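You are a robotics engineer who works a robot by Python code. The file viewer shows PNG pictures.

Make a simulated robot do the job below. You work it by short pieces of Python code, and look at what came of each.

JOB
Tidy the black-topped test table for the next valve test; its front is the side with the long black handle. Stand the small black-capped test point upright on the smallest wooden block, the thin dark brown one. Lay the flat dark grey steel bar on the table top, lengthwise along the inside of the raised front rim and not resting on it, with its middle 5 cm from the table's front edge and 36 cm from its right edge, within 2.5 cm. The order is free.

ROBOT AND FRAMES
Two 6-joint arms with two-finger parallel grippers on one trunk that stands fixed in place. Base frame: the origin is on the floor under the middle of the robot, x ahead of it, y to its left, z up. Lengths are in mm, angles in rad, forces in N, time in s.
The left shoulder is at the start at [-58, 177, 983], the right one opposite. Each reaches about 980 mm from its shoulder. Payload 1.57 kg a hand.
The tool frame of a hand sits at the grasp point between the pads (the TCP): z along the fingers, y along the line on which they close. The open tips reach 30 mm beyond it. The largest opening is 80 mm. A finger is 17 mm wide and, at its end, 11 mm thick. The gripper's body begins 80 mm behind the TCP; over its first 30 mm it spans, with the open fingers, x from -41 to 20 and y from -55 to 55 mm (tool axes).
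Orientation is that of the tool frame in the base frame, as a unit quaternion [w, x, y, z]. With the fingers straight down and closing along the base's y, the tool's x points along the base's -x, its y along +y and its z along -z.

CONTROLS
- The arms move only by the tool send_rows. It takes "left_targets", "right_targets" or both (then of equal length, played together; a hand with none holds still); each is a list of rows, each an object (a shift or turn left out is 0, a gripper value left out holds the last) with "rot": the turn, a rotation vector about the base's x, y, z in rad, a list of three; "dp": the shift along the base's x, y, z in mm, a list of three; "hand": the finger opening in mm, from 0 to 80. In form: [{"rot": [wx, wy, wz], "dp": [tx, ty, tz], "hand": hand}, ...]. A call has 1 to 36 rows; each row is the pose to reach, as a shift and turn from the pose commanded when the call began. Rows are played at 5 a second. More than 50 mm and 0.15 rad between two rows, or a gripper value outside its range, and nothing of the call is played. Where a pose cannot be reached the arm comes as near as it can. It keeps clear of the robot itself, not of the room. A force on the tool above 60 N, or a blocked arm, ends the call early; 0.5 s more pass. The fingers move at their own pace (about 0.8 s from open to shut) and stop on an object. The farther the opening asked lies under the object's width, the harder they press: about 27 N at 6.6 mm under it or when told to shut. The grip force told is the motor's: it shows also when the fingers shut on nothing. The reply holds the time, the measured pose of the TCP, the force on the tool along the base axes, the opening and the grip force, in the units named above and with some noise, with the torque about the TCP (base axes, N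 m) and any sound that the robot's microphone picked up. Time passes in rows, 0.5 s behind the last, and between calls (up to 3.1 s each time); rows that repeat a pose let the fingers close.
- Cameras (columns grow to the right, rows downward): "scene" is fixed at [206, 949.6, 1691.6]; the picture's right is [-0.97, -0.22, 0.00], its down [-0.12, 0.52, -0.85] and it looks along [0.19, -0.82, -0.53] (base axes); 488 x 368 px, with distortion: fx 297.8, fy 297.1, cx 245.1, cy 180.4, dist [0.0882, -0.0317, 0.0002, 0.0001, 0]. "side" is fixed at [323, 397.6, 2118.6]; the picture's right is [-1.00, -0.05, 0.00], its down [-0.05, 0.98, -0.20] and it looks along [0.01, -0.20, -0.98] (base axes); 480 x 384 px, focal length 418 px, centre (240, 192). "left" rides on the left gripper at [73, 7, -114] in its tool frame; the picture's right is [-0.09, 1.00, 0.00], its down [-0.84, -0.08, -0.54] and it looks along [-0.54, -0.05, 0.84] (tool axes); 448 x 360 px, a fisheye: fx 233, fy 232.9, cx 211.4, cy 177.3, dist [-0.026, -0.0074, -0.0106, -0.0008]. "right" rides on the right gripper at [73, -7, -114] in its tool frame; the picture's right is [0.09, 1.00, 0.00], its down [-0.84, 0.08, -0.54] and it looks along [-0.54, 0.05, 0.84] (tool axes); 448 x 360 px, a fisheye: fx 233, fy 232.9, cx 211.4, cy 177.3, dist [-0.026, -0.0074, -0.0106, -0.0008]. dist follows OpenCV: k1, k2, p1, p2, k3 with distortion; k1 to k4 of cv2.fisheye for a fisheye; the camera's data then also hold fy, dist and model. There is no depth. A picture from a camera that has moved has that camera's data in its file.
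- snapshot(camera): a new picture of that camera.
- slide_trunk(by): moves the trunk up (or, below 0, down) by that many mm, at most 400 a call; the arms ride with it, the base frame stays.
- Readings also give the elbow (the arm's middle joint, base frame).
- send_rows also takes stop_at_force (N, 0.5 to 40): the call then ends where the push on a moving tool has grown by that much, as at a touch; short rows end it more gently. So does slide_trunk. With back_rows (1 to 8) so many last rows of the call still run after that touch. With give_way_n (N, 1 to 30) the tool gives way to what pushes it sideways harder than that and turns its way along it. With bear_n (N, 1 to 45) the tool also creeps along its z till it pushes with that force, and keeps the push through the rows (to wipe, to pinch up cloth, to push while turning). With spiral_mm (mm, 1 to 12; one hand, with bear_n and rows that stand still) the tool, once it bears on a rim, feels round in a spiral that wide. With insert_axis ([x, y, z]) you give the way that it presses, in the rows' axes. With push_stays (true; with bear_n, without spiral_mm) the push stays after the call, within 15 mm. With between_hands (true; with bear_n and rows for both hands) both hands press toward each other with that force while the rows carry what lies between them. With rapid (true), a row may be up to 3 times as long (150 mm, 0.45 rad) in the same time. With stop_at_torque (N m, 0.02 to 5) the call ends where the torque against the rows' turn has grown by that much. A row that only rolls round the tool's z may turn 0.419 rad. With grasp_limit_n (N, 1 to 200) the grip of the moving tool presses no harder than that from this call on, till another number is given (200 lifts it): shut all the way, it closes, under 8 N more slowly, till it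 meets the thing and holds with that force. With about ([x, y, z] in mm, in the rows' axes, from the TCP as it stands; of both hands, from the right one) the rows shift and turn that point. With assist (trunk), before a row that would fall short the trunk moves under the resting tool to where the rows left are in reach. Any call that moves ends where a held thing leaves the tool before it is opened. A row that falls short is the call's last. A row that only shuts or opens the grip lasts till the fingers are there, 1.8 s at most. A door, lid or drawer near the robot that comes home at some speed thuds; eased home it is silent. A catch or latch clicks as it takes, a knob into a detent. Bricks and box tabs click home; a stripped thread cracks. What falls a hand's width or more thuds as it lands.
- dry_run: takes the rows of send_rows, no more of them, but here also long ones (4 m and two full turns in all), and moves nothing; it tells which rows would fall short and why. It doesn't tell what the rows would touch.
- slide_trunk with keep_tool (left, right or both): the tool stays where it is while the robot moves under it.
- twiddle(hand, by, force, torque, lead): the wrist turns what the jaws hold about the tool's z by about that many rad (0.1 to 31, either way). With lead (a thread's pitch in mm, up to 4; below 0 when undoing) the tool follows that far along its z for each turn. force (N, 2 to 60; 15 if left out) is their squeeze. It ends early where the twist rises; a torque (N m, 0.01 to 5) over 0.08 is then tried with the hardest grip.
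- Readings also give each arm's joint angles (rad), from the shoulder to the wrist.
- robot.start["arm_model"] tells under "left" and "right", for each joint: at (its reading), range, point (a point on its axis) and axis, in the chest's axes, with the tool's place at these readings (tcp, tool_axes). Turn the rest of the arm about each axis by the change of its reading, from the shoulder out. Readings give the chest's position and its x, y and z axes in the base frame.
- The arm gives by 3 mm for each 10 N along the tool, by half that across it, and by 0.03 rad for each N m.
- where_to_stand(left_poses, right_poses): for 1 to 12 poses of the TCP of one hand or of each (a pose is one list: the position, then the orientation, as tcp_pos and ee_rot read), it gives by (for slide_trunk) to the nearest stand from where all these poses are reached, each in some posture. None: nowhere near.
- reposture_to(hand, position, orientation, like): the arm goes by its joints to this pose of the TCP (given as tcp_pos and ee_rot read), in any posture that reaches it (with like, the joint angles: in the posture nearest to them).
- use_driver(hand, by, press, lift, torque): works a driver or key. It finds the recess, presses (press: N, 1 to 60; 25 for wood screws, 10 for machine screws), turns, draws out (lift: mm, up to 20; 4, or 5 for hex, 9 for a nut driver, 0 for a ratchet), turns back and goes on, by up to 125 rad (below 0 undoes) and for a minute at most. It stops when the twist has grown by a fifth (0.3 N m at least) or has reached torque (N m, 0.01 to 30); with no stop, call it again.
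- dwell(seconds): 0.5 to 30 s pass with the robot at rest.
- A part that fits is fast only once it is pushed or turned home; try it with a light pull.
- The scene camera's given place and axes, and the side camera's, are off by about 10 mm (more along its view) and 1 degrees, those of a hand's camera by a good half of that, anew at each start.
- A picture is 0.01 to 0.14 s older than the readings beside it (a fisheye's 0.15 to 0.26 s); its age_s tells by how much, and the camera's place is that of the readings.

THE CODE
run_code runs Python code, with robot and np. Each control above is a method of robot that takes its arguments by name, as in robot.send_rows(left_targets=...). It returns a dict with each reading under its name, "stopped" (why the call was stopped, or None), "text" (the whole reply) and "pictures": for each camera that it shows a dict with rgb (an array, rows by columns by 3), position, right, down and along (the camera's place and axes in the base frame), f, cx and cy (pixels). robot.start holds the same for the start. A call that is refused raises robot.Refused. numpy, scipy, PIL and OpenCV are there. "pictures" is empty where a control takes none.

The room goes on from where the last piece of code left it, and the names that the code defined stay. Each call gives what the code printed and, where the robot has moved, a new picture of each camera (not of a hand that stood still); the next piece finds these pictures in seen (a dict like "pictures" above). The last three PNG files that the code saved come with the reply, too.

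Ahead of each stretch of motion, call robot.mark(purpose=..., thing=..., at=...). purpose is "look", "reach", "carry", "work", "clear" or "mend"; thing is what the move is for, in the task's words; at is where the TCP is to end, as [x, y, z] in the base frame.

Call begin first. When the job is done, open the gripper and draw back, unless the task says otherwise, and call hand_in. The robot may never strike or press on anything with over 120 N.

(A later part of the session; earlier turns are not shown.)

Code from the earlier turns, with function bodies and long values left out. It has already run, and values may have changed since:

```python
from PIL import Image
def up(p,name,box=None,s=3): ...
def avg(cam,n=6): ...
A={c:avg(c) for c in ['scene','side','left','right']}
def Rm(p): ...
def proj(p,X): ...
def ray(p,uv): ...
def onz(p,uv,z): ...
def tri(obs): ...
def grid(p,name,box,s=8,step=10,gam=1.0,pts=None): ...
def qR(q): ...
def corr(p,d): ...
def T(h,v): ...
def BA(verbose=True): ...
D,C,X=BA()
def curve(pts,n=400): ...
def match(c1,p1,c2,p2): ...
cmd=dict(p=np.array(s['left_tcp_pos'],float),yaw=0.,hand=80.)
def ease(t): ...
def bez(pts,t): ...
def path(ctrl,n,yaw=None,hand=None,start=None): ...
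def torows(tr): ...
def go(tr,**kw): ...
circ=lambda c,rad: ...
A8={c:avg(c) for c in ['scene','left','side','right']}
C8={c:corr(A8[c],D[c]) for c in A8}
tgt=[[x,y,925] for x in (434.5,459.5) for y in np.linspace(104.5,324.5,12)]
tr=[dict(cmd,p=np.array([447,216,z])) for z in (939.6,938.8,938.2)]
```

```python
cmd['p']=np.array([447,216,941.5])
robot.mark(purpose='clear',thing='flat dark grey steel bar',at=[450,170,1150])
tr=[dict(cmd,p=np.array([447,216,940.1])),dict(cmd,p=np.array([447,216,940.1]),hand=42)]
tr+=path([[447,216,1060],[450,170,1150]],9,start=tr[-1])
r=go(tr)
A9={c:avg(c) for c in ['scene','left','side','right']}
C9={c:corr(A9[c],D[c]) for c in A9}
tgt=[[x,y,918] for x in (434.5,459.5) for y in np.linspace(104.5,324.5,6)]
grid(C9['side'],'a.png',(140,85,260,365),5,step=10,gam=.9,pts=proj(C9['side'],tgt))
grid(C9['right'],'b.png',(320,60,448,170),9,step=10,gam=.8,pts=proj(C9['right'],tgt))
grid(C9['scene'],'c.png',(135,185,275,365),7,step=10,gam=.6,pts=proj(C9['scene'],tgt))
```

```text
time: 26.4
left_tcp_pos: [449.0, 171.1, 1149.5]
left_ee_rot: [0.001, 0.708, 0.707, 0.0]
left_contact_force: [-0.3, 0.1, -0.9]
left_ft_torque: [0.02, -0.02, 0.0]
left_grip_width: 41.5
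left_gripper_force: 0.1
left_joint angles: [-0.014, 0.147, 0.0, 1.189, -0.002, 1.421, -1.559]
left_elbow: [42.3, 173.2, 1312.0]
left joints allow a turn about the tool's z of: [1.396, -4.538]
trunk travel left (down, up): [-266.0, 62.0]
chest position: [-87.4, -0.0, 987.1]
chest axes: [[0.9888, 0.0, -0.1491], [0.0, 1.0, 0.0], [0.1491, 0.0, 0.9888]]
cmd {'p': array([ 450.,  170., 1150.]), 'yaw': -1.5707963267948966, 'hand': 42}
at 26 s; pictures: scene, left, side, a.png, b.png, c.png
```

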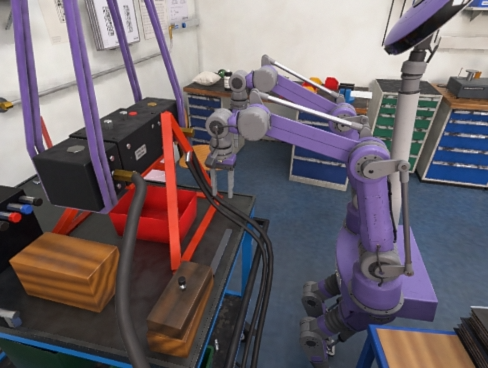

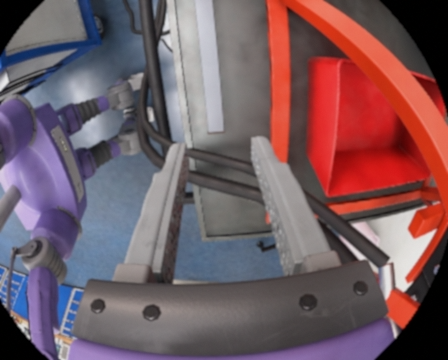

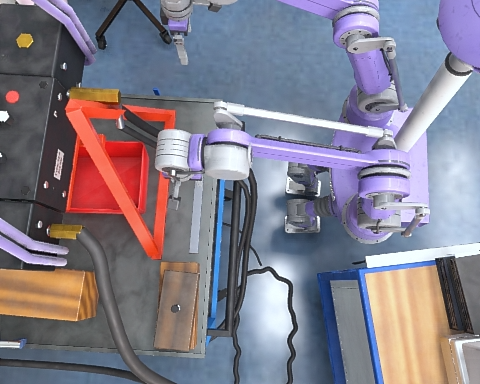

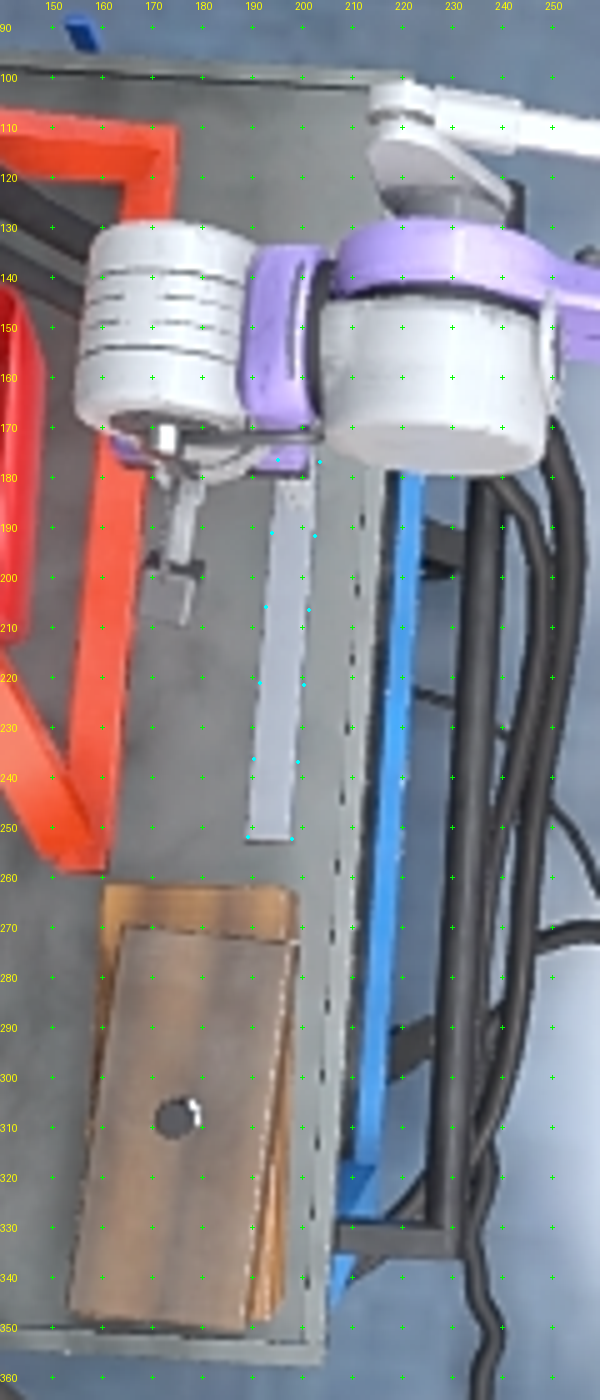

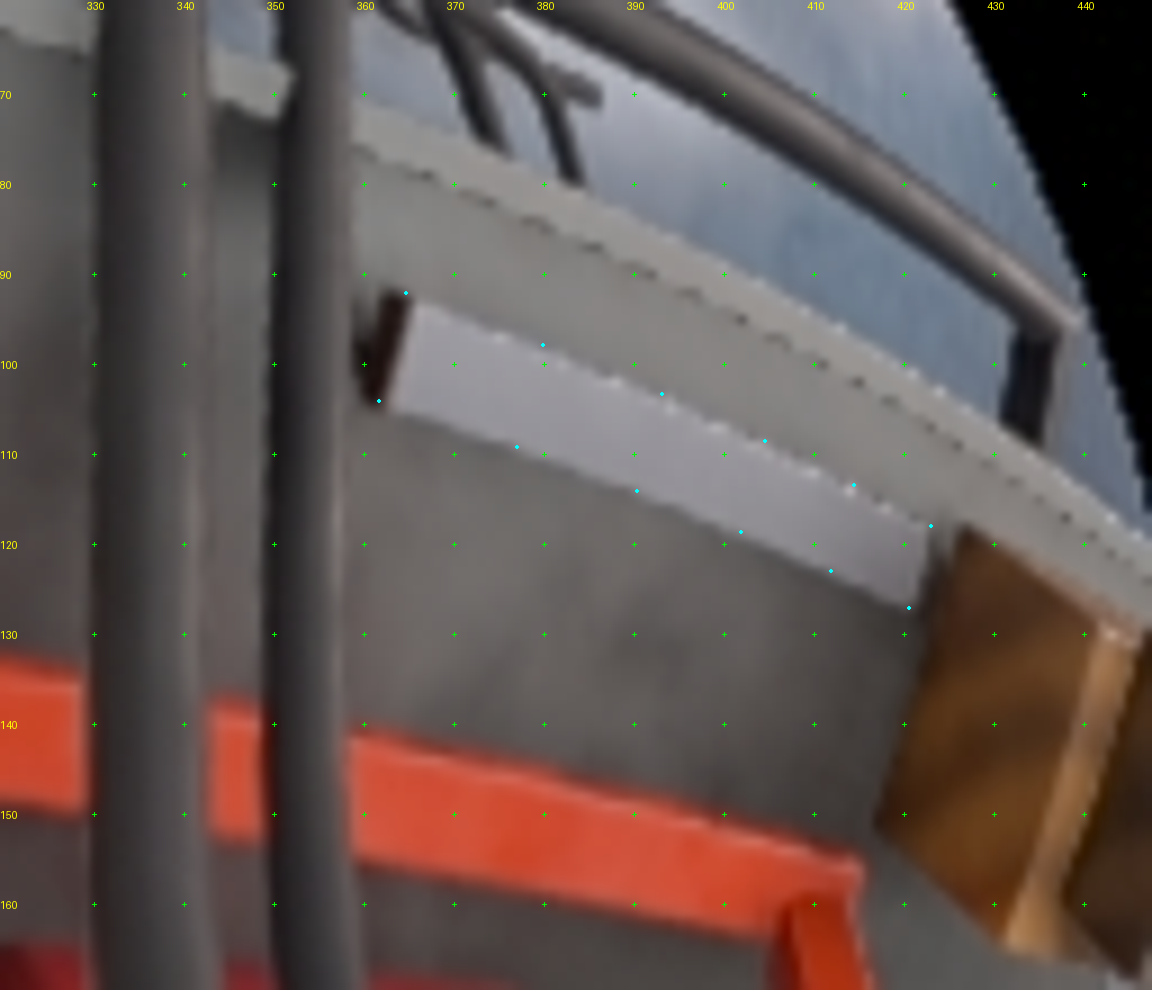

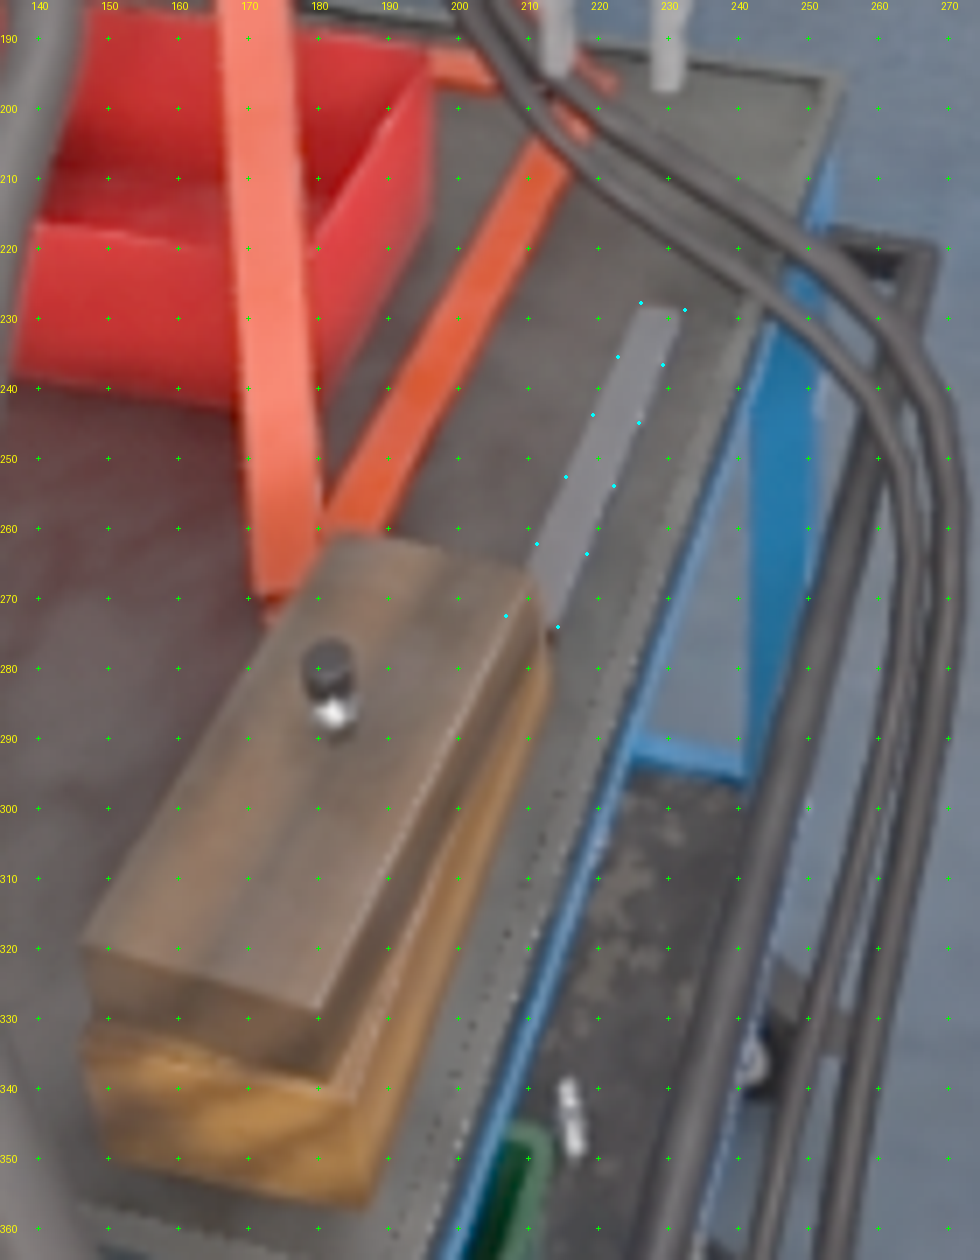

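```python
L=onz(C9['side'],(193.1,252.3),918);Rr=onz(C9['right'],(363.6,98.7),918);Rl=onz(C9['left'],(215.5,131.5),918)
m=(L+(Rr+Rl)/2)/2;print(L,Rr,Rl,'middle',m,'from front',m[0]-397,'from right',m[1]+145.5)
print('cap',tri([(C9['side'],np.array((174.2,308.3))),(C9['scene'],np.array((181.3,278.6)))]))
im=Image.new('RGB',(976,752))
for i,c in enumerate(['scene','side']):
    im.paste(Image.fromarray(A[c]['rgb']),(0,368*i));im.paste(Image.fromarray(robot.snapshot(camera=c)['pictures'][c]['rgb']),(488,368*i))
im.resize((1464,1128),Image.BICUBIC).save('a.png')
```

```text
[448.22 325.05 918.  ] [447.91 106.   918.  ] [446.97 105.98 918.  ] middle [447.83 215.52 918.  ] from front 50.832559461649566 from right 361.02145790805696
cap (array([ 468.68,  470.32, 1059.44]), [array([-0.,  0.]), array([0., 0.])])
at 26 s; pictures: a.png
```

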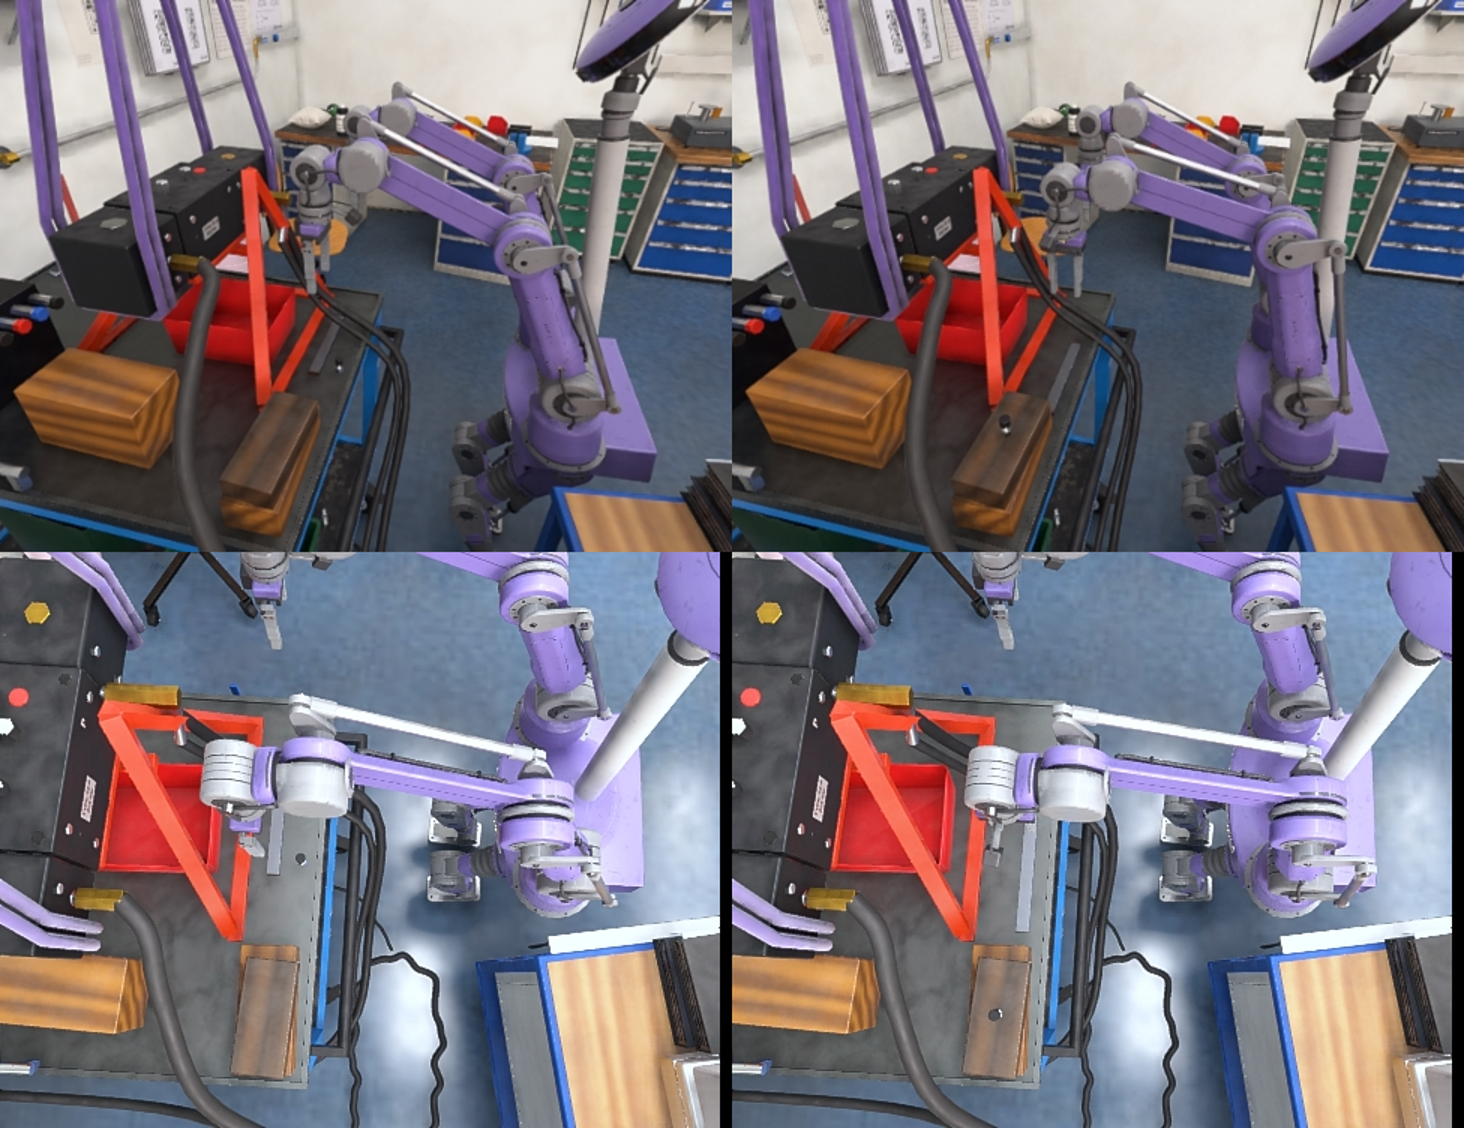

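Request:
hand_in()

```text
Handed in.
```

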